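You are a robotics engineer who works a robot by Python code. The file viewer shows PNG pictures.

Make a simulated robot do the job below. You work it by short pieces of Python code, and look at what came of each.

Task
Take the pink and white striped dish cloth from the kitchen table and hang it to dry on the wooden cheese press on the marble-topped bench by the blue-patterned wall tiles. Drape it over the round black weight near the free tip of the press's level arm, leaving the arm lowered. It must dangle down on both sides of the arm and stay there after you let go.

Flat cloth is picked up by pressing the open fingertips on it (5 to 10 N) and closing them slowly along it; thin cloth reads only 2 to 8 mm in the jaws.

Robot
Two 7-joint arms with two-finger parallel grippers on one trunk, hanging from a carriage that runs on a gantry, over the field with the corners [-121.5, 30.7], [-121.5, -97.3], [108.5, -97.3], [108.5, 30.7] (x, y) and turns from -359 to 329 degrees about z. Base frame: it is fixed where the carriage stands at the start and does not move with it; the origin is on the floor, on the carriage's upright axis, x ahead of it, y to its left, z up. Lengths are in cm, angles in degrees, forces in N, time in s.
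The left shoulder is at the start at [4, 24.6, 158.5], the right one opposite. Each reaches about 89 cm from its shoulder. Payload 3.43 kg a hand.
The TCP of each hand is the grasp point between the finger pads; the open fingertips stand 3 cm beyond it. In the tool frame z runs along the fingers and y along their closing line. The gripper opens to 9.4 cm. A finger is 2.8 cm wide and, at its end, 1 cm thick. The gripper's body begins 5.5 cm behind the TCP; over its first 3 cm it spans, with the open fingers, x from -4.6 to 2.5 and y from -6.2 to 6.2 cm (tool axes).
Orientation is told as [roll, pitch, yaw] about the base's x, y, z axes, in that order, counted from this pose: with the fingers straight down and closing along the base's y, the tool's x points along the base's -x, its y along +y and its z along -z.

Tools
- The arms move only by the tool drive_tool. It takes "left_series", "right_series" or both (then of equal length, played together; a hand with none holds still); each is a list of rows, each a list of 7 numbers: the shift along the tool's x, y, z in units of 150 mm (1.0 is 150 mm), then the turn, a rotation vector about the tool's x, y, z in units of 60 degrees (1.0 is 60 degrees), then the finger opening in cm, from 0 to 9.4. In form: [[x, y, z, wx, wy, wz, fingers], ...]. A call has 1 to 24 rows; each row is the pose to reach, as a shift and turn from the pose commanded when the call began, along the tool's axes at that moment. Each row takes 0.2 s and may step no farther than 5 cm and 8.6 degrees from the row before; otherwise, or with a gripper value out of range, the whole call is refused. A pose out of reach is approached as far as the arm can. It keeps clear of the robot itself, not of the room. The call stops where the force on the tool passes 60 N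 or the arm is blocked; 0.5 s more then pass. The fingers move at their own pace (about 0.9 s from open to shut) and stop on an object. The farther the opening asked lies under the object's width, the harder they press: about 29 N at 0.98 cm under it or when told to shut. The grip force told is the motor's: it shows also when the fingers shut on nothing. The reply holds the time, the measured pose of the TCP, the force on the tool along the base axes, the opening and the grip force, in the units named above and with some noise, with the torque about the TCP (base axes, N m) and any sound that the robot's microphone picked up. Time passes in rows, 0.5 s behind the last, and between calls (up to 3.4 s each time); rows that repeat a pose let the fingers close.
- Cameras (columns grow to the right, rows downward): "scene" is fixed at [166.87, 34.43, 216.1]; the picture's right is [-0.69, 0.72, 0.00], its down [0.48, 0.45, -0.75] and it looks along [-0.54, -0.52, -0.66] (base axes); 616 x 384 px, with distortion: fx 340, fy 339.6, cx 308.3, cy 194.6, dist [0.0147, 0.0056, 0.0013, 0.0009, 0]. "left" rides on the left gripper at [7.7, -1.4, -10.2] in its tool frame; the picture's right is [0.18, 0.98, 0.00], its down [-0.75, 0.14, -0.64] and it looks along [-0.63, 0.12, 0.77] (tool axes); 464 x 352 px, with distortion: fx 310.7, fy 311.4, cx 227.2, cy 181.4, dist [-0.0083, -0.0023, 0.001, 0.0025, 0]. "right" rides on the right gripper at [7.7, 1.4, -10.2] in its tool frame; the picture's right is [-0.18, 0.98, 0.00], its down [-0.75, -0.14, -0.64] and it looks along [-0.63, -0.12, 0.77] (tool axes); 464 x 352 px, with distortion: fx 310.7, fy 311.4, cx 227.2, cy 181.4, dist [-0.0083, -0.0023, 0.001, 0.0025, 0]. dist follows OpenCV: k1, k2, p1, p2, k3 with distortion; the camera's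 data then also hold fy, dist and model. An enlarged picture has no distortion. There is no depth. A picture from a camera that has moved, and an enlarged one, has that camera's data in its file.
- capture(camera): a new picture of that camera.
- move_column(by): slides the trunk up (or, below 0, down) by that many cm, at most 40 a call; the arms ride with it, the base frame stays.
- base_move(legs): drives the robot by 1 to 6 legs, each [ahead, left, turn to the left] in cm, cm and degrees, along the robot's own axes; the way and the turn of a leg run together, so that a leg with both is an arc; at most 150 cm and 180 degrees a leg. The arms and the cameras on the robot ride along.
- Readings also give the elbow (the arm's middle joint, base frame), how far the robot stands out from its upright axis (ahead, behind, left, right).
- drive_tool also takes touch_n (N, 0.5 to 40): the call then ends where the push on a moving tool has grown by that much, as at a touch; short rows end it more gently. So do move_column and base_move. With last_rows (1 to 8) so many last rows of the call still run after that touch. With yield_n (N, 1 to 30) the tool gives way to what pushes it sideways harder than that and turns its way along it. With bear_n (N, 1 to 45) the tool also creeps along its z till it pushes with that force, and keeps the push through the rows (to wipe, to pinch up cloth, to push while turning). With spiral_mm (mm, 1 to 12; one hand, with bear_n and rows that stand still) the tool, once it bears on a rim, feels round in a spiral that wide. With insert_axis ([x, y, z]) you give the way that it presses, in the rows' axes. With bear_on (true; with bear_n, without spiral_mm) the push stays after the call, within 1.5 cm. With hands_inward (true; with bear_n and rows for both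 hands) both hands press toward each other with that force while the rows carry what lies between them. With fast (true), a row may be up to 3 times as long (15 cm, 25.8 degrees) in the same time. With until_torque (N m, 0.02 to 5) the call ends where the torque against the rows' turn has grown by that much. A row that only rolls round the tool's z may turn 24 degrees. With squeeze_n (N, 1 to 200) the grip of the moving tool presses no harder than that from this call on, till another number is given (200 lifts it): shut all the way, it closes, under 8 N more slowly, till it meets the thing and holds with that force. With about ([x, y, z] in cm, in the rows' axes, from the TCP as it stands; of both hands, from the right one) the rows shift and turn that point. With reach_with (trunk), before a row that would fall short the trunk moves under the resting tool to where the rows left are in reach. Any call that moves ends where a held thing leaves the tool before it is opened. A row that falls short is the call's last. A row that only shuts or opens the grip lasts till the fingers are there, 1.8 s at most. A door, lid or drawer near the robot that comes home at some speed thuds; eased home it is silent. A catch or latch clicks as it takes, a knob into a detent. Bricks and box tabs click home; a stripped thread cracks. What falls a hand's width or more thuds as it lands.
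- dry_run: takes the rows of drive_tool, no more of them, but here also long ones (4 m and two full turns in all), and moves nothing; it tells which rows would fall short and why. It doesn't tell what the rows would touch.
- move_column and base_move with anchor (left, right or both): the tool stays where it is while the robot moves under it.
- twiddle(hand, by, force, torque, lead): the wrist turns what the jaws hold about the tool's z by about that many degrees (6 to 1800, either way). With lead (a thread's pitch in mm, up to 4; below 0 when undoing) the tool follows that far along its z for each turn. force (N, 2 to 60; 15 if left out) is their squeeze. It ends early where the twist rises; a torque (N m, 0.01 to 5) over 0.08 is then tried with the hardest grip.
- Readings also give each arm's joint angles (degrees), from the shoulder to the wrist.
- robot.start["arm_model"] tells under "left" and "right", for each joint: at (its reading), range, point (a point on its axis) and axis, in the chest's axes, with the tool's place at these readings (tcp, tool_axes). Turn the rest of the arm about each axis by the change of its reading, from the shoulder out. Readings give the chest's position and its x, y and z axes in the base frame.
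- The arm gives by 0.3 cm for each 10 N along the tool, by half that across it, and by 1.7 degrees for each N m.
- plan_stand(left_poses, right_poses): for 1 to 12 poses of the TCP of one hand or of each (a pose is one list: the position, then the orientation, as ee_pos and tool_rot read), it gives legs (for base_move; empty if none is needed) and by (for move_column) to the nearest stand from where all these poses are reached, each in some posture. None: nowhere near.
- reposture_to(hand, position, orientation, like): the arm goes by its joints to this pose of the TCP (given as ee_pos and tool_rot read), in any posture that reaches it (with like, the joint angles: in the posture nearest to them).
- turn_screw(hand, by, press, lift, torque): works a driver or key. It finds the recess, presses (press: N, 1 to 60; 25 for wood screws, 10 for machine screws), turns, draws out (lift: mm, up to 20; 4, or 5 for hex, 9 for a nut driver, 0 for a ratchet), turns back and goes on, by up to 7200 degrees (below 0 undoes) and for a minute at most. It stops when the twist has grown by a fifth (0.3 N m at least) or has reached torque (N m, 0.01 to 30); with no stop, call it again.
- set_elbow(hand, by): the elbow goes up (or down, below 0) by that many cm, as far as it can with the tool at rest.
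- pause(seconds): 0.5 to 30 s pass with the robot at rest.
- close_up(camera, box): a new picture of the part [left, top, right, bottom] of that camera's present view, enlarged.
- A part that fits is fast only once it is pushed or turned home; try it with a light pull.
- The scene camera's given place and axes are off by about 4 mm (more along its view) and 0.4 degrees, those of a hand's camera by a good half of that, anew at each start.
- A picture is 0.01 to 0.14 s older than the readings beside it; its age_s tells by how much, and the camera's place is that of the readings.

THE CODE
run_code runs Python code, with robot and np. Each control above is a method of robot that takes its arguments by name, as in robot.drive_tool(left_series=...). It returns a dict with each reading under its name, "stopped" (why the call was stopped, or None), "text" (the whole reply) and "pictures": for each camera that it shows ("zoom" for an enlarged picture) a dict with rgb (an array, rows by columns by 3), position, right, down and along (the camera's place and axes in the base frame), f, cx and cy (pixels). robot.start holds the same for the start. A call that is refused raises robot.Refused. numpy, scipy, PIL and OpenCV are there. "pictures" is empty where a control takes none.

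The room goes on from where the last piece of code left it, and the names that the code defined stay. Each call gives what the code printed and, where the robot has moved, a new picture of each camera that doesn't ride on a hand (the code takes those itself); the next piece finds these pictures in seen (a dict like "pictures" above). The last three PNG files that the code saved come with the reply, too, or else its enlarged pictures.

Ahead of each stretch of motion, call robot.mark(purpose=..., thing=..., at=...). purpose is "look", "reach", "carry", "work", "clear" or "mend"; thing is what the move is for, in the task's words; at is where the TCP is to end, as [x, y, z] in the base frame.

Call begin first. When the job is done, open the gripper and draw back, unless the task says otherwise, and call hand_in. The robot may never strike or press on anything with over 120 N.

Request:
begin()

```text
The code runs in /workdir/runs/start0.
t: 0.0
left_ee_pos: [39.18, 41.48, 110.66]
left_tool_rot: [0.0, 0.1, 0.1]
left_wrist_force: [-0.3, 0.5, -0.8]
left_torque: [-0.01, 0.0, 0.01]
left_opening: 9.41
left_gripper_force: 0.0
left_joint angles: [0.0, 0.1, 25.5, 102.8, 0.4, -102.9, -26.0]
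left_elbow: [6.98, 26.07, 124.5]
right_ee_pos: [50.91, -5.31, 109.91]
right_tool_rot: [0.0, 0.0, 0.0]
right_wrist_force: [0.2, 0.7, 0.5]
right_torque: [-0.04, -0.04, -0.01]
right_opening: 9.43
right_gripper_force: 0.2
right_joint angles: [18.6, -7.5, -20.7, 76.8, -2.0, -96.7, 24.0]
right_elbow: [17.27, -19.12, 127.67]
trunk travel left (down, up): [-73.8, 4.3]
robot x, y, heading: [-0.15, 0.06, 0.1]
stands out: [56.0, 9.4, 47.8, 31.1]
chest position: [-0.0, -0.03, 158.48]
chest axes: [[1.0, 0.0, 0.0], [0.0, 1.0, 0.0], [0.0, 0.0, 1.0]]
at 0 s; pictures: scene
```

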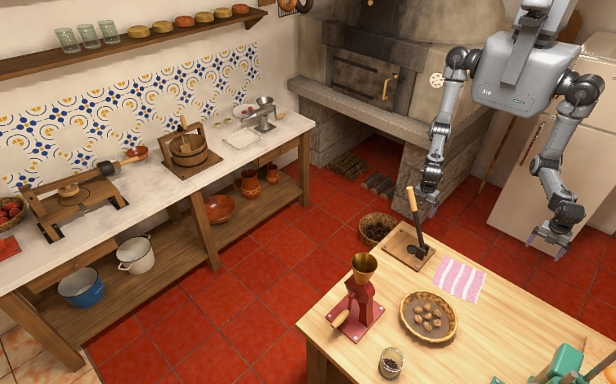

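```python
from PIL import Image
import cv2
print(robot.start.keys())
print(robot.start['arm_model'])
def save(p,name,scale=1):
    im=Image.fromarray(np.asarray(p['rgb']).astype(np.uint8))
    if scale!=1: im=im.resize((int(im.width*scale),int(im.height*scale)),Image.LANCZOS)
    im.save(name)
z1=robot.close_up(camera='scene',box=[10,130,170,250])
print(z1['text'])
zp=z1['pictures']['zoom']; save(zp,'z1.png'); print({k:v for k,v in zp.items() if k!='rgb'}, zp['rgb'].shape)
z2=robot.close_up(camera='scene',box=[370,180,530,340])['pictures']['zoom']; save(z2,'z2.png')
S0=robot.capture(camera='scene')['pictures']['scene']; save(S0,'s0.png',2)
print({k:v for k,v in S0.items() if k!='rgb'})
```

```text
dict_keys(['stopped', 'text', 't', 'left_ee_pos', 'left_tool_rot', 'left_wrist_force', 'left_torque', 'left_opening', 'left_gripper_force', 'left_joint angles', 'left_elbow', 'right_ee_pos', 'right_tool_rot', 'right_wrist_force', 'right_torque', 'right_opening', 'right_gripper_force', 'right_joint angles', 'right_elbow', 'trunk travel left (down, up)', 'robot x, y, heading', 'stands out', 'chest position', 'chest axes', 'pictures', 'arm_model'])
{'left': {'at': [0.01, 0.11, 25.54, 102.83, 0.44, -102.89, -25.96], 'range': [[-66.0, 170.0], [-23.0, 147.0], [-147.0, 147.0], [2.0, 144.0], [-84.0, 84.0], [-115.0, 115.0], [-172.0, 172.0]], 'point': [[4.0, 17.32, 0.0], [4.0, 24.62, 0.0], [4.0, 24.64, -10.16], [6.83, 26.03, -33.87], [32.36, 38.22, -30.61], [39.21, 41.56, -28.87], [39.21, 41.56, -34.37]], 'axis': [[0.0, -1.0, 0.0], [1.0, 0.0, 0.0002], [-0.0002, -0.002, 1.0], [0.4311, -0.9023, -0.0017], [-0.2005, -0.0976, 0.9748], [0.4378, -0.8991, 0.0], [0.0, 0.0, 1.0]], 'slides': [False, False, False, False, False, False, False], 'tcp': [39.21, 41.56, -47.87], 'tool_axes': [[-1.0, 0.0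, 0.0], [0.0, 1.0, 0.0], [0.0, 0.0, -1.0]]}, 'right': {'at': [18.56, -7.54, -20.66, 76.76, -2.02, -96.74, 23.95], 'range': [[-66.0, 170.0], [-23.0, 147.0], [-147.0, 147.0], [2.0, 144.0], [-84.0, 84.0], [-115.0, 115.0], [-172.0, 172.0]], 'point': [[4.0, -17.32, 0.0], [4.0, -24.62, 0.0], [7.21, -23.28, -9.55], [17.42, -19.08, -30.77], [43.83, -8.44, -30.55], [50.93, -5.29, -29.63], [50.93, -5.29, -35.13]], 'axis': [[0.0, -1.0, 0.0], [-0.948, 0.0, -0.3183], [0.3156, 0.1313, -0.9398], [0.3736, -0.9276, -0.0041], [0.1073, 0.0477, -0.9931], [0.4059, -0.9139, 0.0], [0.0001, 0.0, -1.0]], 'slides': [False, False, False, False, False, False, False], 'tcp': [50.93, -5.29, -48.63], 'tool_axes': [[-1.0, 0.0, -0.0001], [0.0, 1.0, 0.0], [0.0001, 0.0, -1.0]]}}
3.21 times; it has an f, cx and cy of its own
{'position': array([166.87,  34.43, 216.1 ]), 'right': array([-0.6905,  0.7233,  0.    ]), 'down': array([ 0.4763,  0.4547, -0.7526]), 'along': array([-0.5444, -0.5197, -0.6585]), 'f': 1091.5, 'cx': 1000.2, 'cy': 207.5, 'age_s': 0.059} (385, 616, 3)
{'position': array([166.87,  34.43, 216.1 ]), 'right': array([-0.6905,  0.7233,  0.    ]), 'down': array([ 0.4763,  0.4547, -0.7526]), 'along': array([-0.5444, -0.5197, -0.6585]), 'f': 340.0, 'cx': 308.3, 'cy': 194.6, 'fy': 339.6, 'dist': array([0.0147, 0.0056, 0.0013, 0.0009, 0.    ]), 'model': 'radial', 'age_s': 0.059}
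at 0 s; pictures: z1.png, z2.png, s0.png
```

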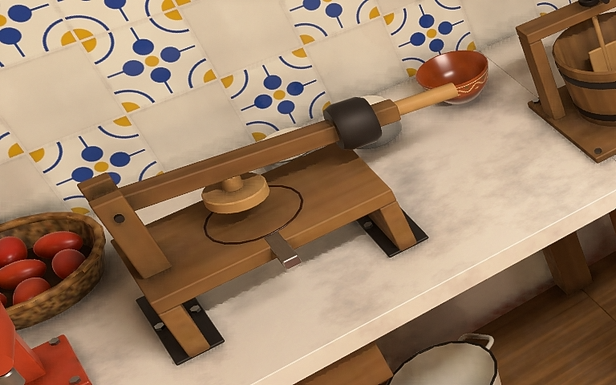

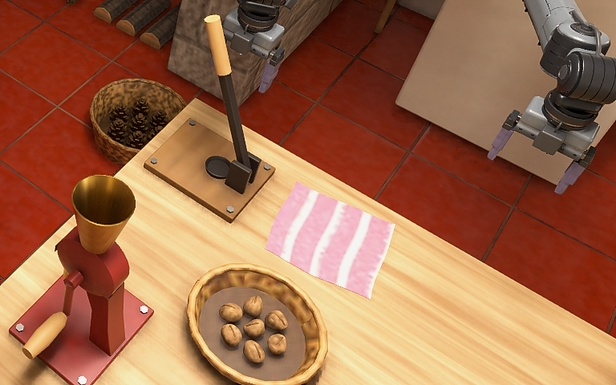

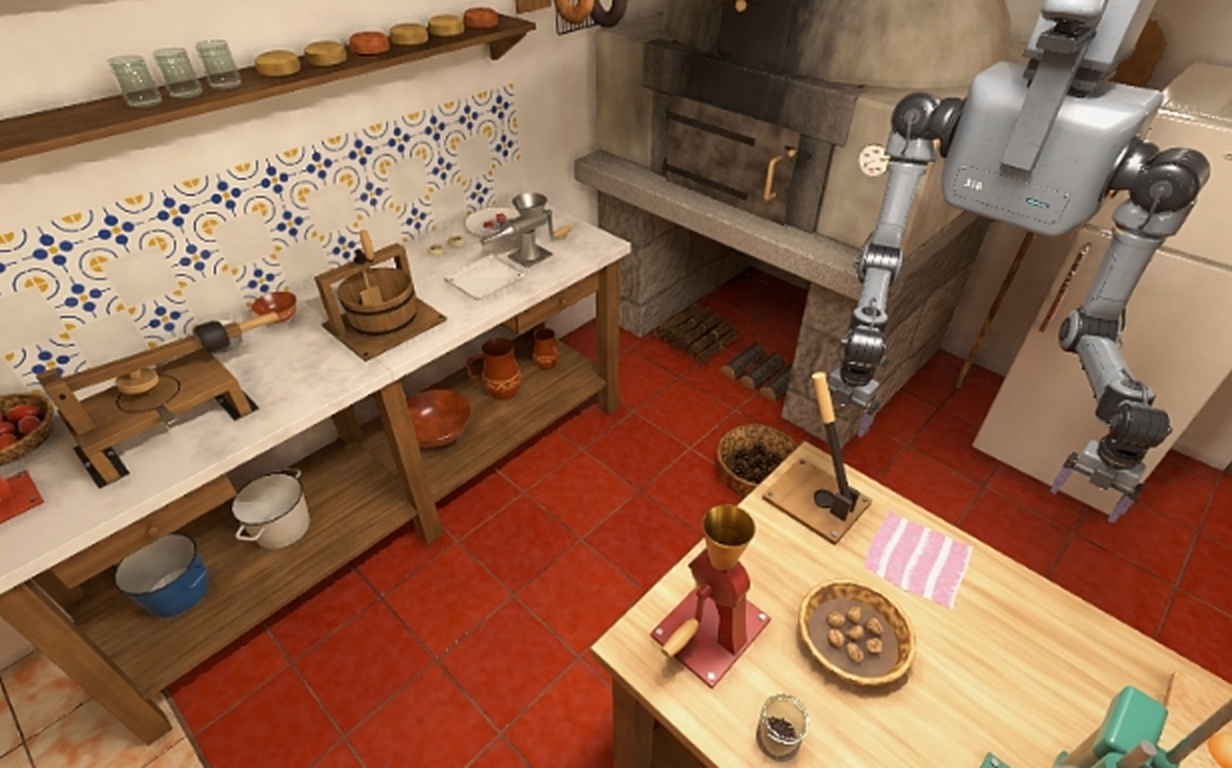

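```python
L0=robot.capture(camera='left')['pictures']['left']; R0=robot.capture(camera='right')['pictures']['right']
save(L0,'l0.png',2); save(R0,'r0.png',2)
for p in (L0,R0): print({k:v for k,v in p.items() if k!='rgb'})
zc=robot.close_up(camera='scene',box=[410,245,510,310])['pictures']['zoom']; save(zc,'zc.png',2)
print({k:v for k,v in zc.items() if k!='rgb'})
```

```text
{'position': array([ 31.42,  40.23, 120.87]), 'right': array([-1.841e-01,  9.829e-01, -5.000e-04]), 'down': array([0.754 , 0.1415, 0.6414]), 'along': array([ 0.6305,  0.1178, -0.7672]), 'f': 310.7, 'cx': 227.2, 'cy': 181.4, 'fy': 311.4, 'dist': array([-0.0083, -0.0023,  0.001 ,  0.0025,  0.    ]), 'model': 'radial', 'age_s': 0.048}
{'position': array([ 43.25,  -3.9 , 120.1 ]), 'right': array([1.849e-01, 9.827e-01, 9.000e-04]), 'down': array([ 0.7534, -0.1424,  0.642 ]), 'along': array([ 0.631 , -0.1181, -0.7667]), 'f': 310.7, 'cx': 227.2, 'cy': 181.4, 'fy': 311.4, 'dist': array([-0.0083, -0.0023,  0.001 ,  0.0025,  0.    ]), 'model': 'radial', 'age_s': 0.026}
{'position': array([166.87,  34.43, 216.1 ]), 'right': array([-0.6905,  0.7233,  0.    ]), 'down': array([ 0.4763,  0.4547, -0.7526]), 'along': array([-0.5444, -0.5197, -0.6585]), 'f': 2014.0, 'cx': -584.4, 'cy': -295.7, 'age_s': 0.059}
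at 0 s; pictures: l0.png, r0.png, zc.png
```

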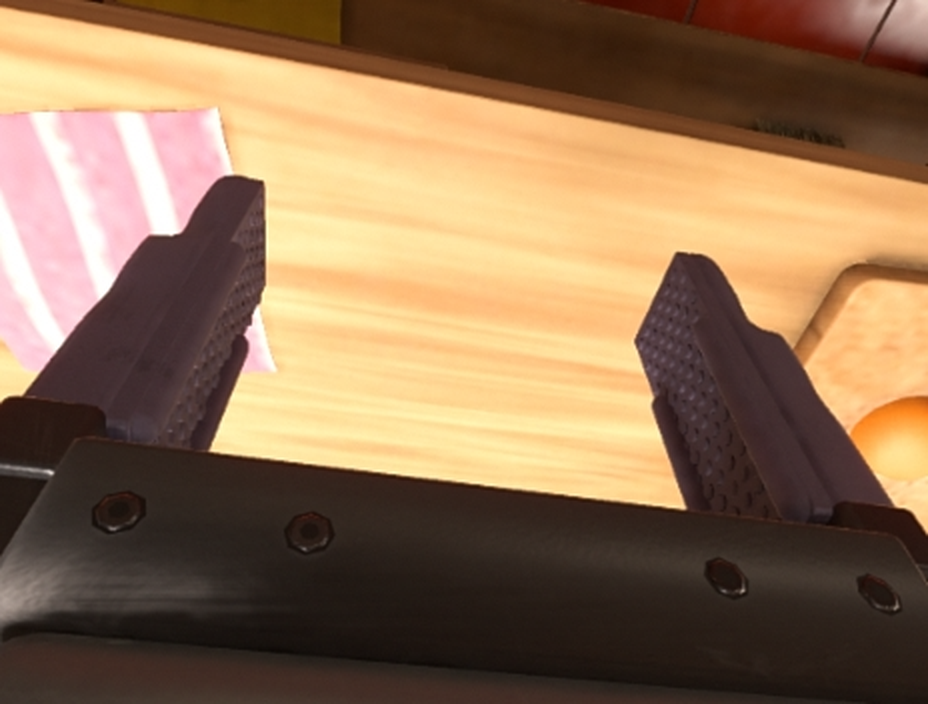

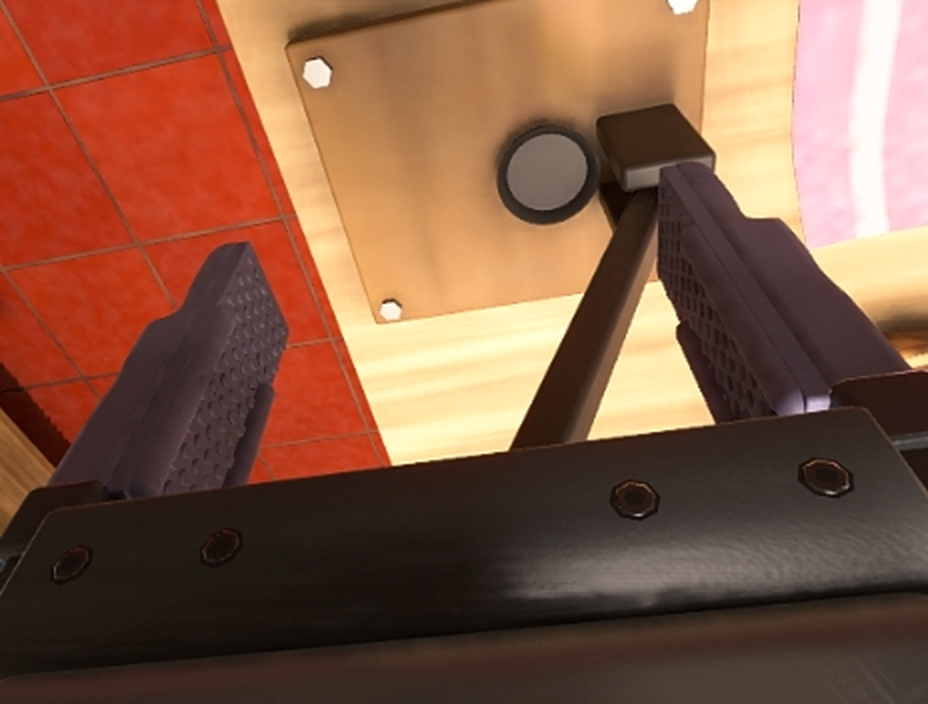

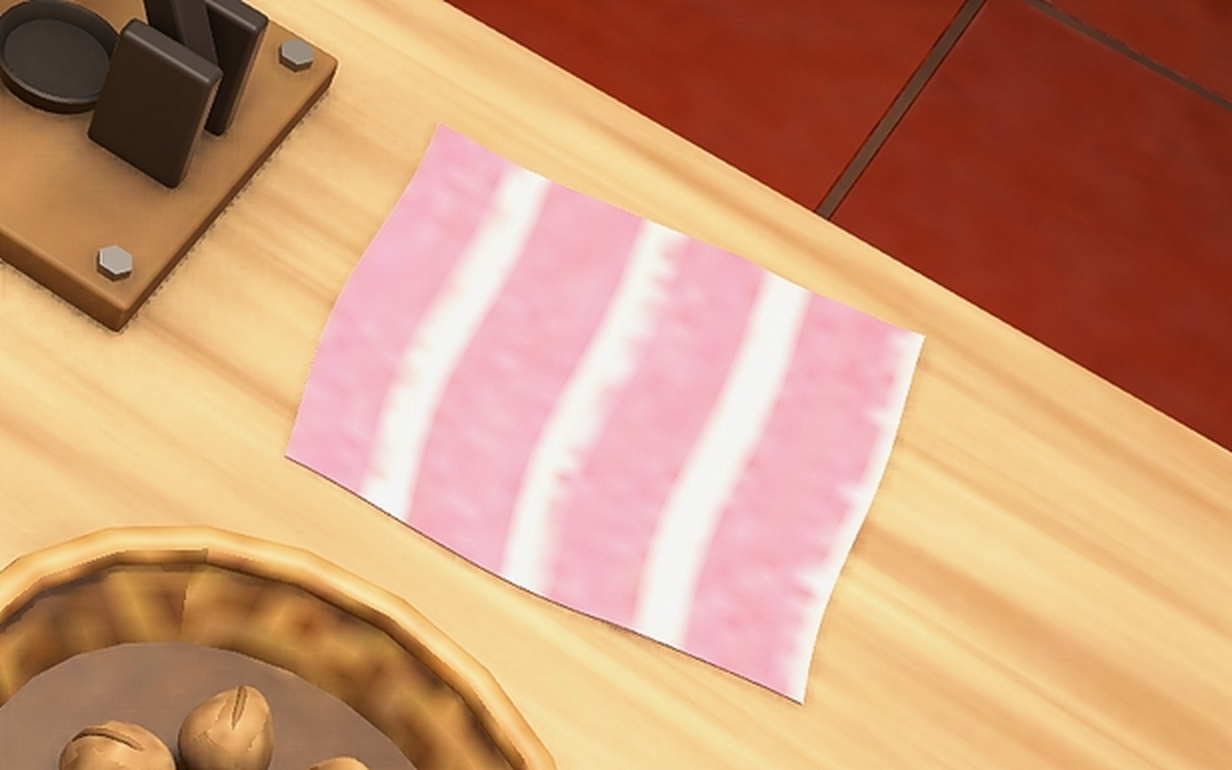

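```python
def ray(p,u,v,s=1):
    # u,v in picture shown with scale s
    u=(u+0.5)/s-0.5; v=(v+0.5)/s-0.5
    fy=p.get('fy',p['f'])
    if 'dist' in p:
        K=np.array([[p['f'],0,p['cx']],[0,fy,p['cy']],[0,0,1]])
        x,y=cv2.undistortPoints(np.array([[[u,v]]],float),K,np.array(p['dist'],float))[0,0]
    else:
        x=(u-p['cx'])/p['f']; y=(v-p['cy'])/fy
    d=np.array(p['right'])*x+np.array(p['down'])*y+np.array(p['along'])
    return np.array(p['position'],float), d/np.linalg.norm(d)
def onz(r,z):
    o,d=r; return o+d*(z-o[2])/d[2]
def tri(*rs):
    A=np.zeros((3,3)); b=np.zeros(3)
    for o,d in rs:
        M=np.eye(3)-np.outer(d,d); A+=M; b+=M@o
    X=np.linalg.solve(A,b)
    return X,[float(np.linalg.norm(np.cross(X-o,d))) for o,d in rs]
def proj(p,X,s=1):
    X=np.array(X,float)-np.array(p['position'])
    x=X@p['right'];y=X@p['down'];z=X@p['along']
    x/=z;y/=z
    if 'dist' in p:
        k1,k2,p1,p2,k3=p['dist']; r2=x*x+y*y; k=1+k1*r2+k2*r2*r2
        x,y=x*k+2*p1*x*y+p2*(r2+2*x*x), y*k+p1*(r2+2*y*y)+2*p2*x*y
    return np.array([(p['f']*x+p['cx']+0.5)*s-0.5,(p.get('fy',p['f'])*y+p['cy']+0.5)*s-0.5])
np.set_printoptions(precision=2,suppress=True)
print(tri(ray(zc,924,336,2),ray(L0,218,107,2)))
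print(tri(ray(zc,803,703,2),ray(L0,275,372,2)))
print(tri(ray(zc,286,456,2),ray(R0,806,250,2)))
print(tri(ray(zc,295,51,2),ray(R0,682,0,2)))
for uv in [(441,124),(924,336),(803,703),(286,456)]:
    print(onz(ray(zc,*uv,2),75))
za=robot.close_up(camera='scene',box=[70,135,160,200])['pictures']['zoom']; save(za,'za.png',2)
zb=robot.close_up(camera='scene',box=[10,160,140,250])['pictures']['zoom']; save(zb,'zb.png',2)
```

```text
(array([44.07, 29.04, 87.07]), [0.745035261396653, 0.7450352613966531])
(array([62.42, 32.22, 87.02]), [0.6114758832758052, 0.6114758832758082])
(array([65.63, 13.3 , 87.08]), [0.09069431796301813, 0.09069431796302106])
(array([50.11,  4.6 , 89.81]), [0.11343854597709278, 0.11343854597710165])
[35.81  7.71 75.  ]
[32.25 27.75 75.  ]
[52.56 31.35 75.  ]
[56.2  11.24 75.  ]
at 0 s; pictures: za.png, zb.png
```

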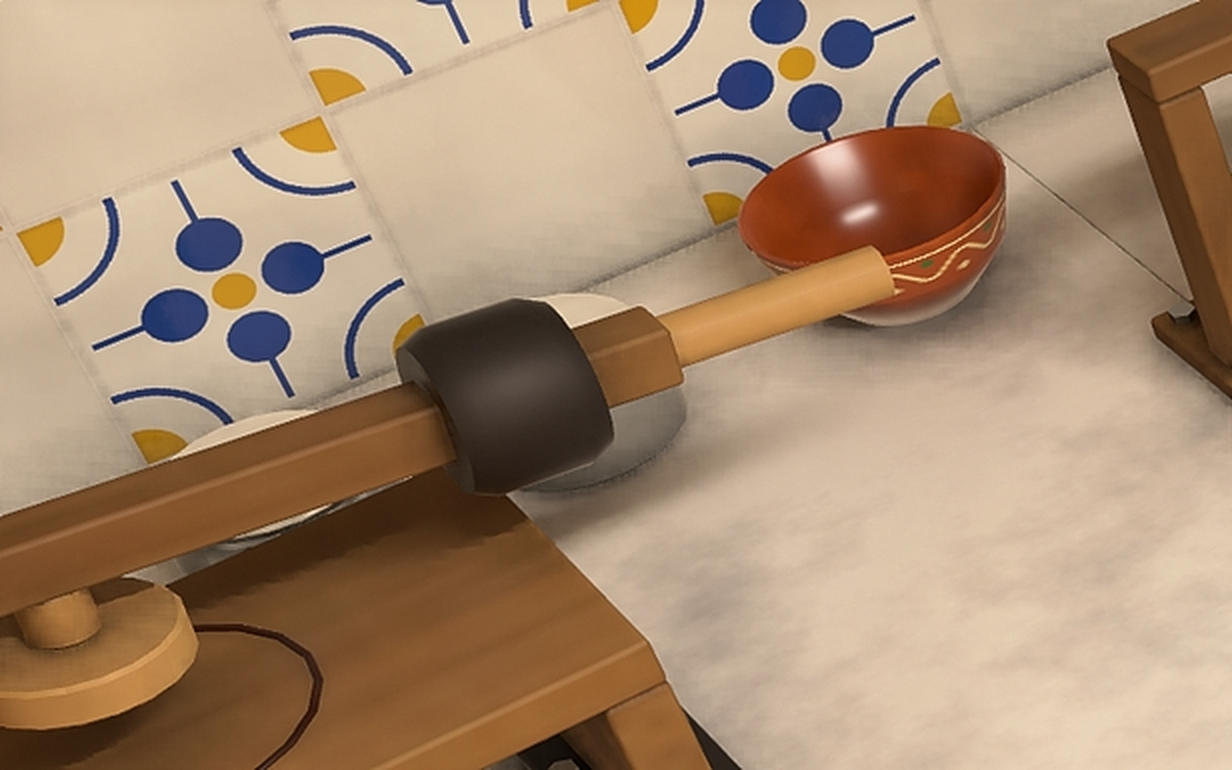

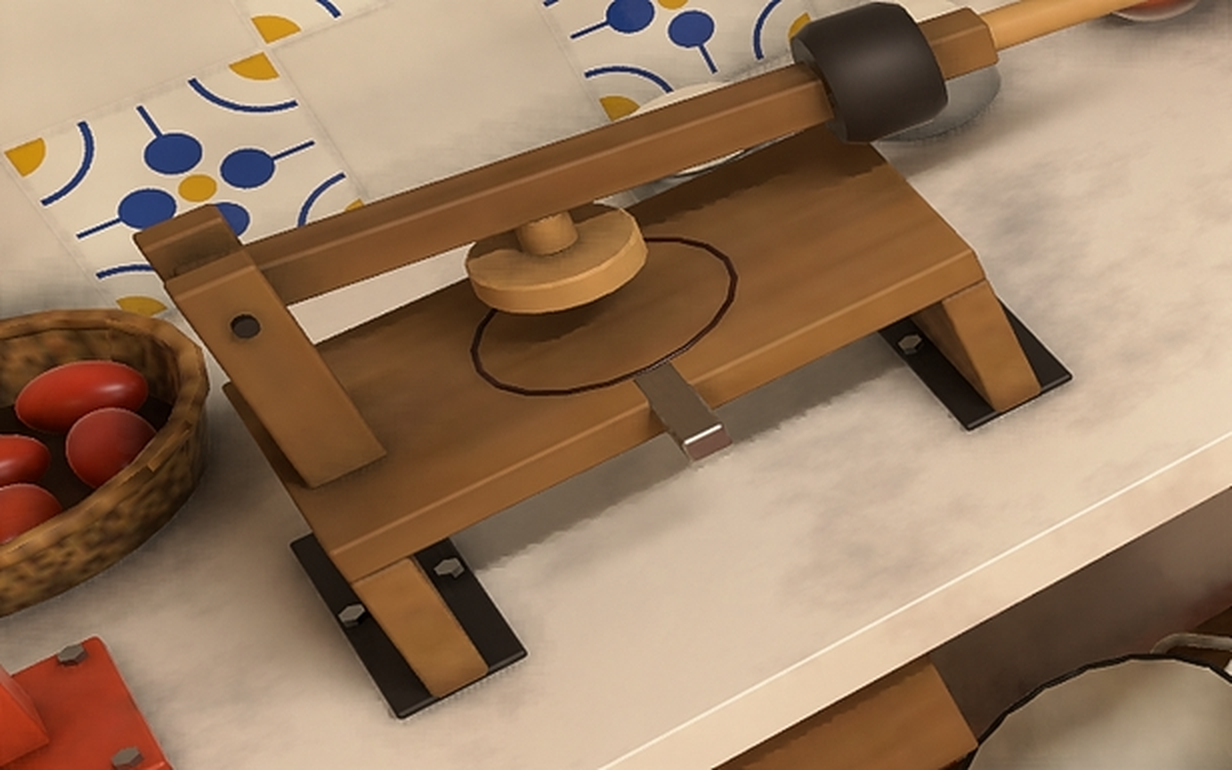

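```python
for uv in [(441,124),(924,336),(803,703),(286,456)]:
    print('cloth',onz(ray(zc,*uv,2),87.1))
z3=robot.close_up(camera='scene',box=[170,170,330,280])['pictures']['zoom']; save(z3,'z3.png',2)
z4=robot.close_up(camera='scene',box=[0,270,170,384])['pictures']['zoom']; save(z4,'z4.png',2)
z5=robot.close_up(camera='scene',box=[220,80,370,215])['pictures']['zoom']; save(z5,'z5.png',2)
```

```text
cloth [47.04 10.   87.1 ]
cloth [43.8  28.33 87.1 ]
cloth [62.36 31.61 87.1 ]
cloth [65.69 13.23 87.1 ]
at 0 s; pictures: z3.png, z4.png, z5.png
```

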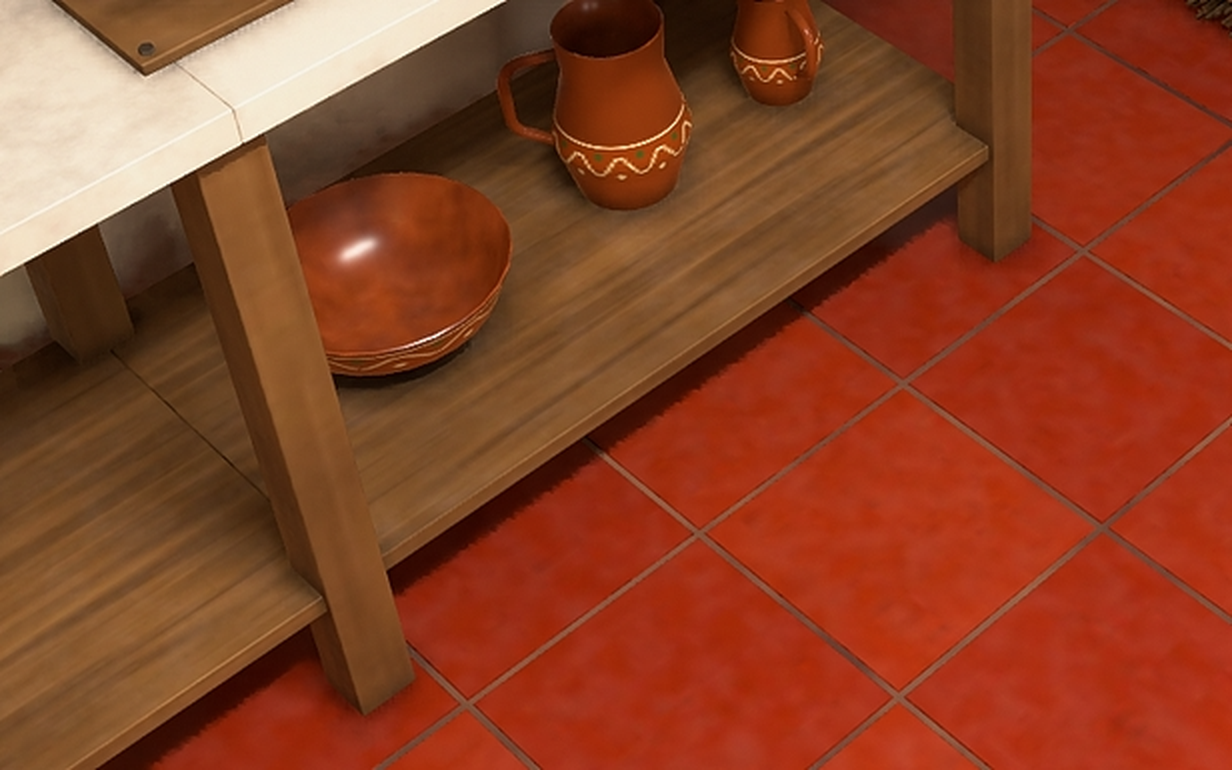

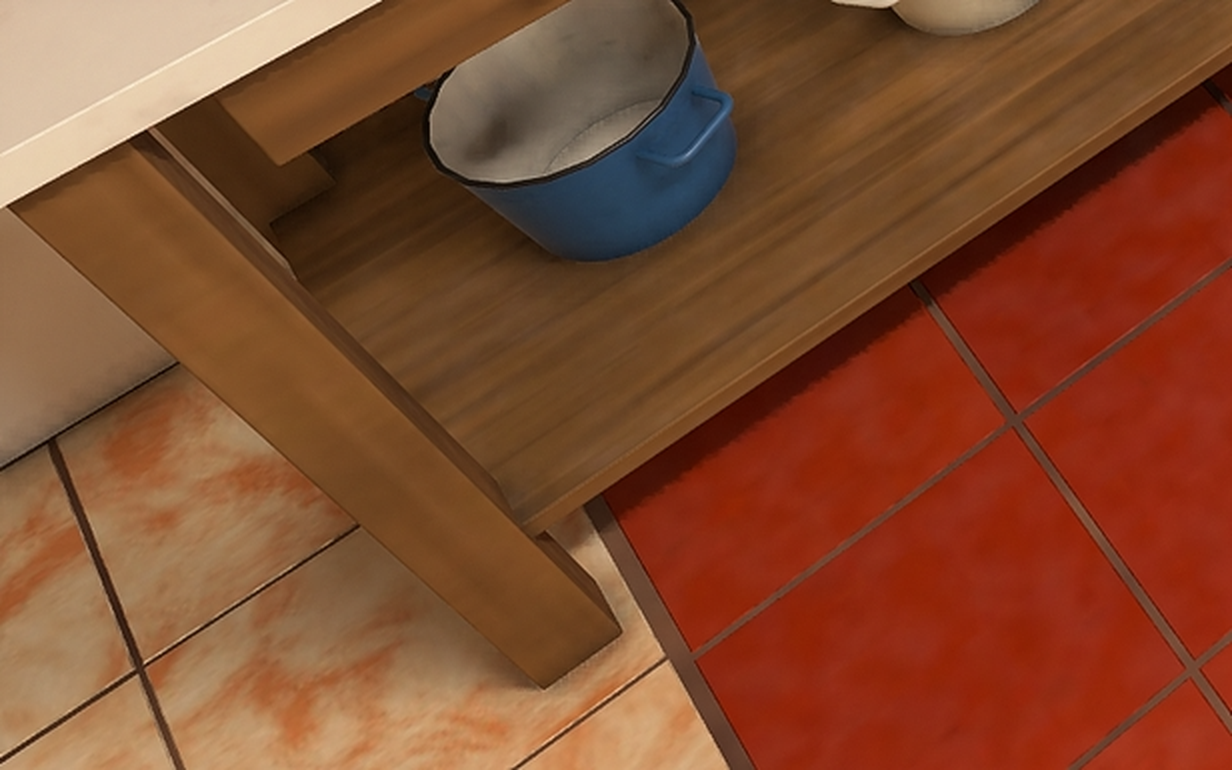

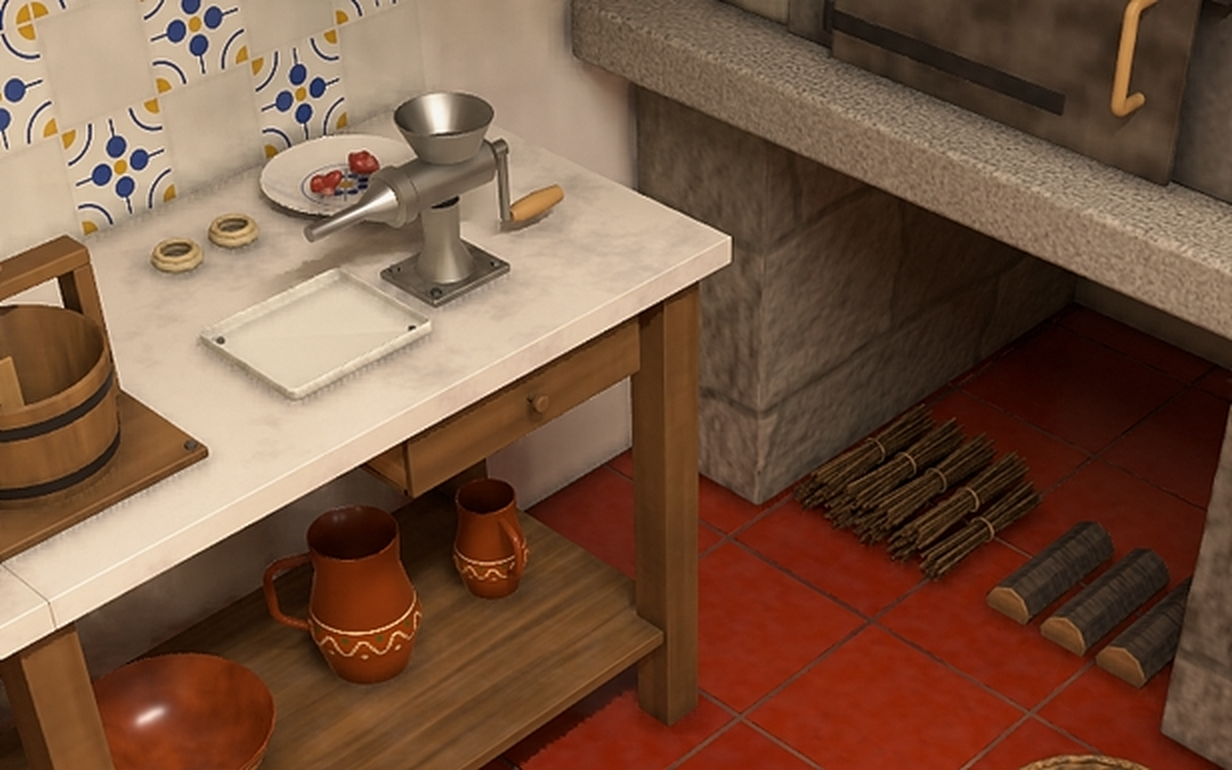

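```python
def ony(r,y):
    o,d=r; return o+d*(y-o[1])/d[1]
print('legs',onz(ray(z3,363,714,2),0),onz(ray(z3,415,679,2),0),onz(ray(z3,996,261,2),0),onz(ray(z4,543,688,2),0),onz(ray(z4,621,632,2),0))
print('wall',onz(ray(z4,50,440,2),0),onz(ray(z4,177,363,2),0),onz(ray(z5,610,460,2),0))
for y in (-141,-139,-137):
  print(y,ony(ray(z3,234,110,2),y),ony(ray(z5,731,238,2),y),ony(ray(z4,0,155,2),y))
for H in (84,87,90):
  print(H,'edge',onz(ray(z3,234,110,2),H),'wall',onz(ray(za,972,122,2),H),onz(ray(za,560,290,2),H))
  print('  feet',[onz(ray(zb,*uv,2),H) for uv in [(400,718),(526,655),(291,544),(970,430),(1072,378)]])
```

```text
legs [ 103.17 -126.38    0.  ] [  96.48 -126.14    0.  ] [   3.55 -126.62    0.  ] [ 202.25 -125.94    0.  ] [ 195.53 -125.96    0.  ]
wall [ 226.83 -185.02    0.  ] [ 216.02 -185.22    0.  ] [ -41.68 -186.36    0.  ]
-141 [  92.33 -141.     70.95] [ -25.36 -141.     71.46] [ 204.2  -141.     70.69]
-139 [  93.18 -139.     72.6 ] [ -23.17 -139.     73.11] [ 203.77 -139.     72.35]
-137 [  94.03 -137.     74.26] [ -20.97 -137.     74.76] [ 203.35 -137.     74.  ]
84 edge [  99.03 -125.22   84.  ] wall [  98.62 -189.55   84.  ] [ 122.87 -189.96   84.  ]
  feet [array([ 174.64, -137.76,   84.  ]), array([ 167.75, -137.72,   84.  ]), array([ 174.65, -158.37,   84.  ]), array([ 140.78, -137.84,   84.  ]), array([ 133.91, -137.9 ,   84.  ])]
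87 edge [ 100.58 -121.6    87.  ] wall [ 100.17 -184.47   87.  ] [ 123.87 -184.87   87.  ]
  feet [array([ 174.46, -133.85,   87.  ]), array([ 167.73, -133.81,   87.  ]), array([ 174.47, -153.99,   87.  ]), array([ 141.37, -133.93,   87.  ]), array([ 134.66, -133.99,   87.  ])]
90 edge [ 102.12 -117.97   90.  ] wall [ 101.72 -179.38   90.  ] [ 124.87 -179.77   90.  ]
  feet [array([ 174.29, -129.94,   90.  ]), array([ 167.71, -129.9 ,   90.  ]), array([ 174.29, -149.61,   90.  ]), array([ 141.96, -130.02,   90.  ]), array([ 135.41, -130.07,   90.  ])]
at 0 s; pictures: none, as the robot has not moved
```

```python
yc=-144.2
for n,uv in dict(wc=(505,396),tip=(882,272),hbase=(672,338),wtop=(465,312),wbot=(555,479),wl=(420,420),wr=(590,370)).items():
    print(n,ony(ray(za,*uv,2),yc))
print('pivot',ony(ray(zb,245,326,2),yc+3.5))
print('board front top corners',ony(ray(zb,333,556,2),-135),ony(ray(zb,974,251,2),-135))
print('board back corners',ony(ray(zb,224,385,2),-153.3),ony(ray(zb,868,143,2),-153.3))
print('disc',ony(ray(zb,556,250,2),yc))
# shelf
print('shelf', ony(ray(S0,495,57,2),-185),ony(ray(S0,0,120,2),-185),[ony(ray(S0,536,24,2),y) for y in (-165,-160)])
print('bowl',onz(ray(za,872,200,2),93))
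print('plates',onz(ray(za,580,400,2),90),onz(ray(za,280,470,2),90))
print('other press',onz(ray(S0,365,361,2),87),onz(ray(S0,322,326,2),87),onz(ray(S0,446,320,2),87), ony(ray(S0,365,232,2),-150))
print('nut lever top', ony(ray(z2,213,18),-0), tri(ray(z2,240,150),ray(R0,620,250,2)))
print('table corners',onz(ray(S0,592,648,2),87),onz(ray(S0,805,443,2),87))
print('mill', onz(ray(S0,712,635,2),88), onz(ray(S0,729,522,2),120))
z6=robot.close_up(camera='scene',box=[85,145,135,190])['pictures']['zoom']; save(z6,'z6.png',2)
```

```text
wc [ 135.75 -144.2   107.13]
tip [ 118.75 -144.2   105.29]
hbase [ 128.4  -144.2   106.48]
wtop [ 135.72 -144.2   111.74]
wbot [ 135.39 -144.2   102.19]
wl [ 139.26 -144.2   107.69]
wr [ 132.11 -144.2   106.64]
pivot [ 169.71 -140.7   110.02]
board front top corners [ 172.49 -135.     98.14] [ 136.45 -135.     98.35]
board back corners [ 172.42 -153.3    99.37] [ 136.1  -153.3    96.78]
disc [ 155.08 -144.2   104.46]
shelf [   2.38 -185.    142.94] [ 148.26 -185.    156.75] [array([  -1.56, -165.  ,  156.43]), array([   2.66, -160.  ,  157.93])]
bowl [ 110.66 -170.9    93.  ]
plates [ 128.31 -169.1    90.  ] [ 141.37 -174.2    90.  ]
other press [ 103.24 -131.8    87.  ] [ 103.2  -157.89   87.  ] [  73.67 -131.79   87.  ] [  84.41 -150.    116.17]
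nut lever top [ 83.5    0.   145.63] (array([57.14,  0.56, 97.43]), [0.14089352963112461, 0.14089352963112486])
table corners [120.57 -16.75  87.  ] [ 41.34 -16.81  87.  ]
mill [102.21  -0.81  88.  ] [ 99.38  -2.89 120.  ]
at 0 s; pictures: z6.png
```

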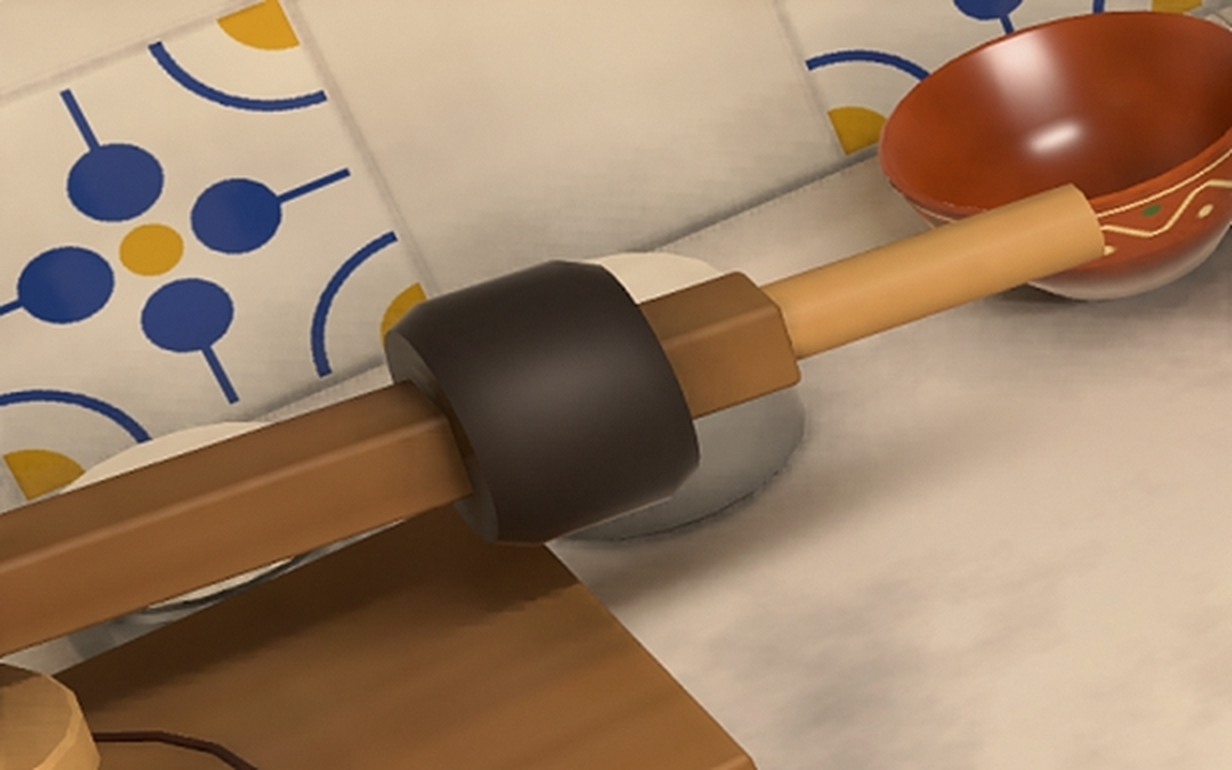

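```python
from scipy.spatial.transform import Rotation as Rot
def plane(p,a,b,s):
    o,d1=ray(p,*a,s); _,d2=ray(p,*b,s); n=np.cross(d1,d2); return o,n/np.linalg.norm(n)
def onplane(r,pl):
    o,d=r; return o+d*((pl[0]-o)@pl[1])/(d@pl[1])
def onx(r,x):
    o,d=r; return o+d*(x-o[0])/d[0]
pl=plane(R0,(630,255),(550,442),2)
print([onplane(ray(z2,*uv),pl) for uv in [(243,160),(224,74),(213,18)]])
print([onx(ray(z2,*uv),56.5) for uv in [(243,160),(224,74),(213,18)]])
print('plate',[onz(ray(z2,*uv),89.2) for uv in [(275,169),(231,219),(144,164),(191,117)]])
print('hinge top',tri(ray(zc,215,75,2),ray(R0,714,158,2)))
print('basket',[onz(ray(zc,*uv,2),93) for uv in [(150,527),(300,552),(450,645)]])
R00=np.diag([-1.,1,-1])
def Rm(rpy): return Rot.from_euler('xyz',rpy,degrees=True).as_matrix()@R00
print(robot.plan_stand(right_poses=[[135.5,-132,118,0,0,0],[135.5,-149,114,0,0,0],[133,-149,126,0,0,0]])['text'])
z7=robot.close_up(camera='scene',box=[385,160,485,260])['pictures']['zoom']; save(z7,'z7.png',2)
zr=robot.close_up(camera='right',box=[300,0,464,140])['pictures']['zoom']; save(zr,'zr.png',2)
```

```text
[array([57.17,  1.84, 95.52]), array([ 57.29,  -6.2 , 112.92]), array([ 57.11, -10.9 , 123.32])]
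[array([56.5 ,  1.64, 94.78]), array([ 56.5 ,  -6.49, 112.17]), array([ 56.5 , -11.15, 122.8 ])]
plate [array([49.12,  5.88, 89.2 ]), array([65.78,  5.77, 89.2 ]), array([ 65.96, -13.6 ,  89.2 ]), array([ 48.47, -13.76,  89.2 ])]
hinge top (array([56.15,  4.48, 93.29]), [0.934895726005307, 0.9348957260053101])
basket [array([76.29, 12.18, 93.  ]), array([73.57, 16.5 , 93.  ]), array([73.35, 22.03, 93.  ])]
legs: [[90.0, -90.0, 0.0]]
by: -10.0
at 0 s; pictures: scene, z7.png, zr.png
```

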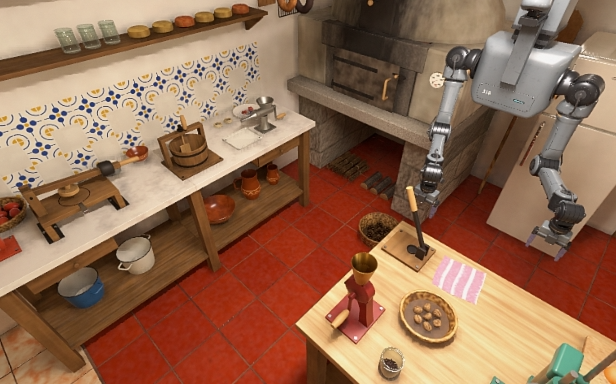

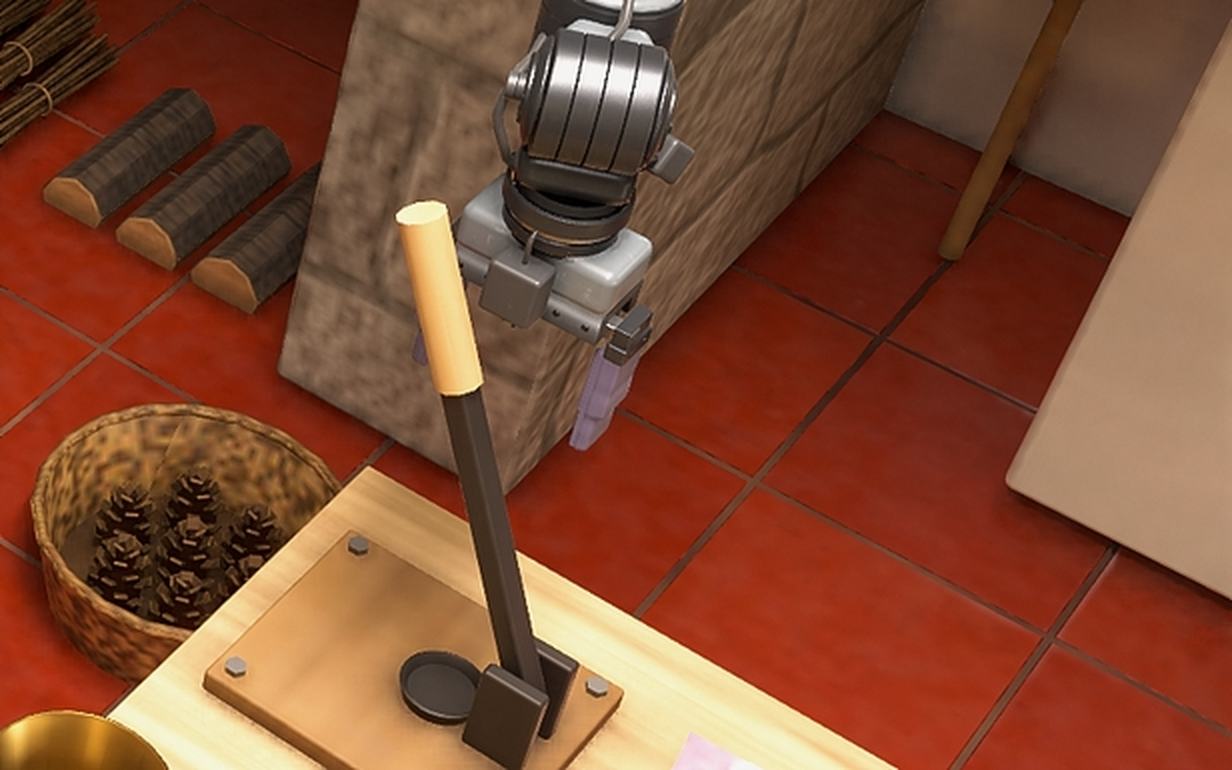

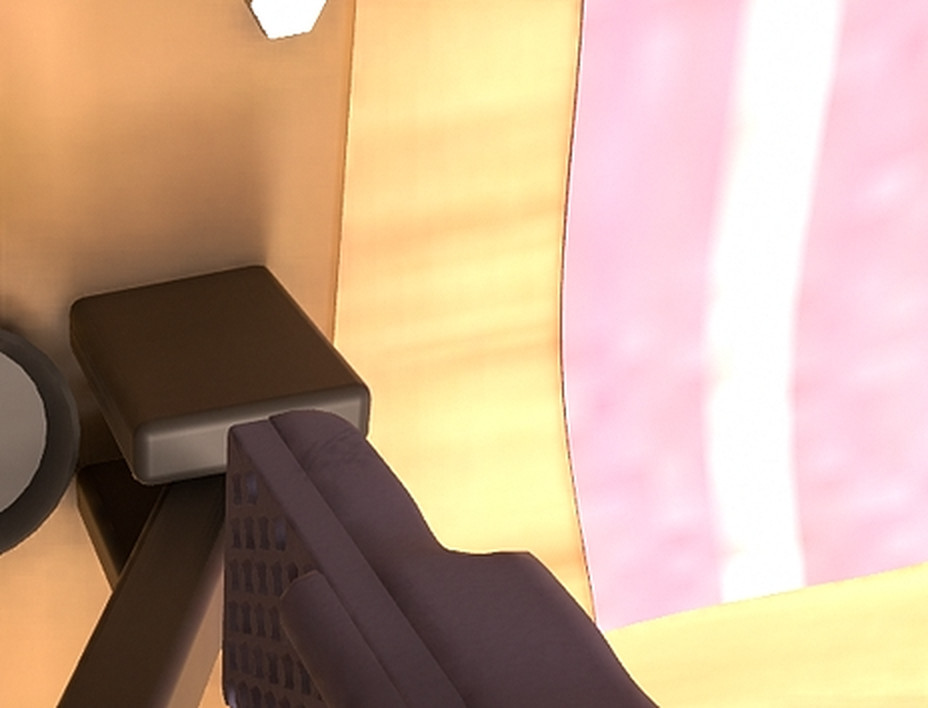

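```python
from scipy.interpolate import CubicSpline, PchipInterpolator
def topview(p,x0,x1,y0,y1,z,k=30):
    xs=np.arange(x0,x1,1/k); ys=np.arange(y1,y0,-1/k)
    X,Y=np.meshgrid(xs,ys); P=np.stack([X,Y,np.full_like(X,z)],-1)-p['position']
    x=P@p['right']/(P@p['along']); y=P@p['down']/(P@p['along'])
    if 'dist' in p:
        k1,k2,p1,p2,k3=p['dist']; r2=x*x+y*y; kk=1+k1*r2+k2*r2*r2
        x,y=x*kk+2*p1*x*y+p2*(r2+2*x*x), y*kk+p1*(r2+2*y*y)+2*p2*x*y
    im=cv2.remap(np.asarray(p['rgb']).astype(np.uint8),(p['f']*x+p['cx']).astype(np.float32),(p.get('fy',p['f'])*y+p['cy']).astype(np.float32),cv2.INTER_LINEAR)
    for gx in range(int(np.ceil(x0/5))*5,int(x1),5):
        cv2.line(im,(int((gx-x0)*k),0),(int((gx-x0)*k),im.shape[0]),(0,120,255),1); cv2.putText(im,str(gx),(int((gx-x0)*k)+2,14),0,0.5,(0,0,255),1)
    for gy in range(int(np.ceil(y0/5))*5,int(y1),5):
        cv2.line(im,(0,int((y1-gy)*k)),(im.shape[1],int((y1-gy)*k)),(0,120,255),1); cv2.putText(im,str(gy),(2,int((y1-gy)*k)-2),0,0.5,(0,0,255),1)
    return im
Image.fromarray(np.hstack([topview(zc,41,69,5,34,87.1,24),topview(R0,41,69,5,34,87.1,24)])).save('top.png')
def make_rows(p0,r0,poses,opens):
    Ra=Rm(r0); rows=[]
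    for (p,r),o in zip(poses,opens):
        d=Ra.T@(np.array(p)-np.array(p0))/15
        w=Rot.from_matrix(Ra.T@Rm(r)).as_rotvec(degrees=True)/60
        rows.append([float(v) for v in (*d,*w,o)])
    return rows
def path(p0,r0,way,n,o0,o1):
    P=np.array([list(p0)+list(r0)]+[list(w) for w in way],float)
    s=np.r_[0,np.cumsum(np.linalg.norm(np.diff(P[:,:3],axis=0),axis=1)+0.1*np.linalg.norm(np.diff(P[:,3:],axis=0),axis=1))]
    f=PchipInterpolator(s/s[-1],P)
    t=np.arange(1,n+1)/n; u=0.75*(0.5-0.5*np.cos(np.pi*t))+0.25*t
    Q=f(u)
    return make_rows(p0,r0,[(q[:3],q[3:]) for q in Q],o0+(o1-o0)*u),Q
def show(r,h='right'):
    print('stopped',r['stopped'],'t',r['t'])
    for k in r:
        if k.startswith(h+'_') or k in('robot x, y, heading','chest position') or 'sound' in k: print(k,r[k])
st=robot.start
rows,Q=path(st['right_ee_pos'],st['right_tool_rot'],[[49.3,1,109.5,0,0,2],[51,10,104.5,0,0,7],[55.6,14.8,94,0,0,10]],12,9.4,5)
print(Q); print(robot.dry_run(right_series=rows)['text'])
print(robot.dry_run(right_series=rows+make_rows(st['right_ee_pos'],st['right_tool_rot'],[([55.6,14.8,89.8],[0,0,10])],[5]))['text'])
```

```text
[[ 50.52  -4.31 109.9    0.     0.     0.25]
 [ 49.94  -2.61 109.83   0.     0.     0.73]
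 [ 49.4   -0.33 109.64   0.     0.     1.49]
 [ 49.35   2.36 109.23   0.     0.     2.6 ]
 [ 49.76   5.47 107.95   0.     0.     4.25]
 [ 50.46   8.44 105.97   0.     0.     6.04]
 [ 51.26  10.58 103.82   0.     0.     7.35]
 [ 52.24  12.22 101.45   0.     0.     8.33]
 [ 53.32  13.44  98.98   0.     0.     9.08]
 [ 54.33  14.22  96.76   0.     0.     9.58]
 [ 55.12  14.63  95.03   0.     0.     9.87]
 [ 55.6   14.8   94.     0.     0.    10.  ]]
right hand would fall short: row 7, 8, 9, 10, 11, 12 (row 7: the arm would meet the robot's body; short by 2.1 cm and 1.0 degrees; no clear posture reaches the last pose from here; with reach_with the robot looks for a place from which the rows are in reach)
right hand would fall short: row 7, 8, 9, 10, 11, 12, 13 (row 7: the arm would meet the robot's body; short by 2.1 cm and 1.0 degrees; no clear posture reaches the last pose from here; with reach_with the robot looks for a place from which the rows are in reach)
at 0 s; pictures: scene, top.png
```

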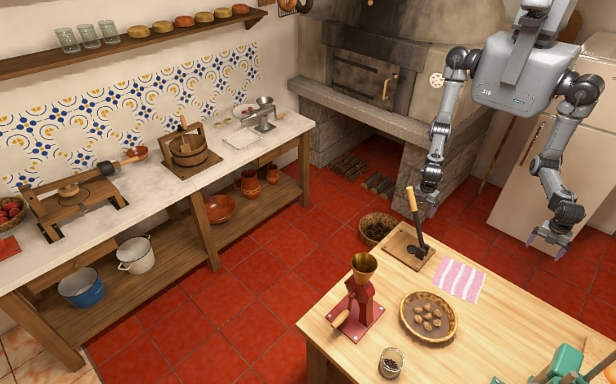

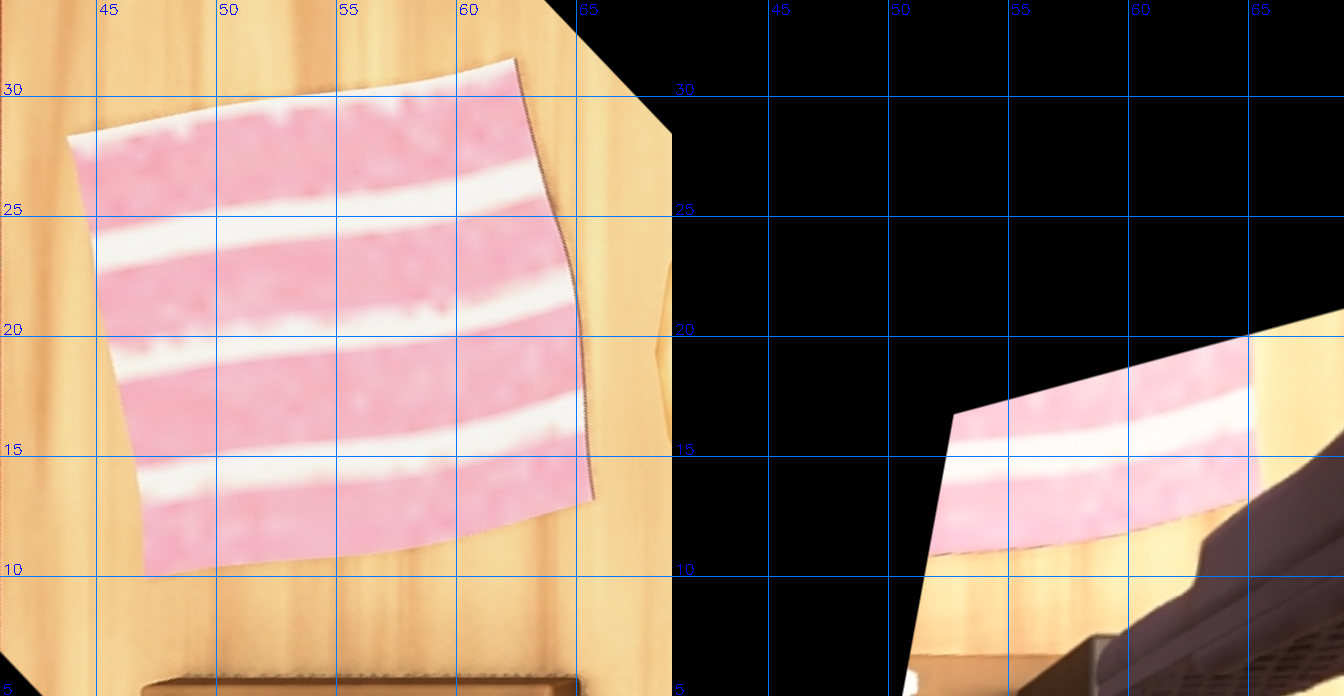

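```python
print('cutting board corner',onz(ray(L0,850,265,2),89),onz(ray(S0,1171,675,2),89))
robot.mark(purpose='reach',thing='pink and white striped dish cloth',at=[55.8,14.8,90.1])
r=robot.base_move(legs=[[0,20,0]]); show(r); print(r['left_ee_pos'])
R1=robot.capture(camera='right')['pictures']['right']; save(R1,'r1.png',2)
L1=robot.capture(camera='left')['pictures']['left']; save(L1,'l1.png',2)
Image.fromarray(np.hstack([topview(zc,41,69,5,34,87.1,24),topview(R1,41,69,5,34,87.1,24)])).save('top.png')
```

```text
cutting board corner [45.87 66.63 89.  ] [48.68 66.68 89.  ]
stopped None t 1.8
right_ee_pos [50.88, 14.77, 109.72]
right_tool_rot [0.1, 0.1, 0.2]
right_wrist_force [-0.4, -0.4, -0.7]
right_torque [-0.03, 0.01, -0.02]
right_opening 9.43
right_gripper_force 0.2
right_joint angles [18.6, -7.5, -20.7, 76.8, -2.0, -96.7, 24.0]
right_elbow [17.42, 0.61, 127.78]
robot x, y, heading [-0.21, 19.76, 0.1]
chest position [-0.02, 19.79, 158.45]
[39.02, 61.57, 110.53]
at 2 s; pictures: scene, r1.png, l1.png, top.png
```

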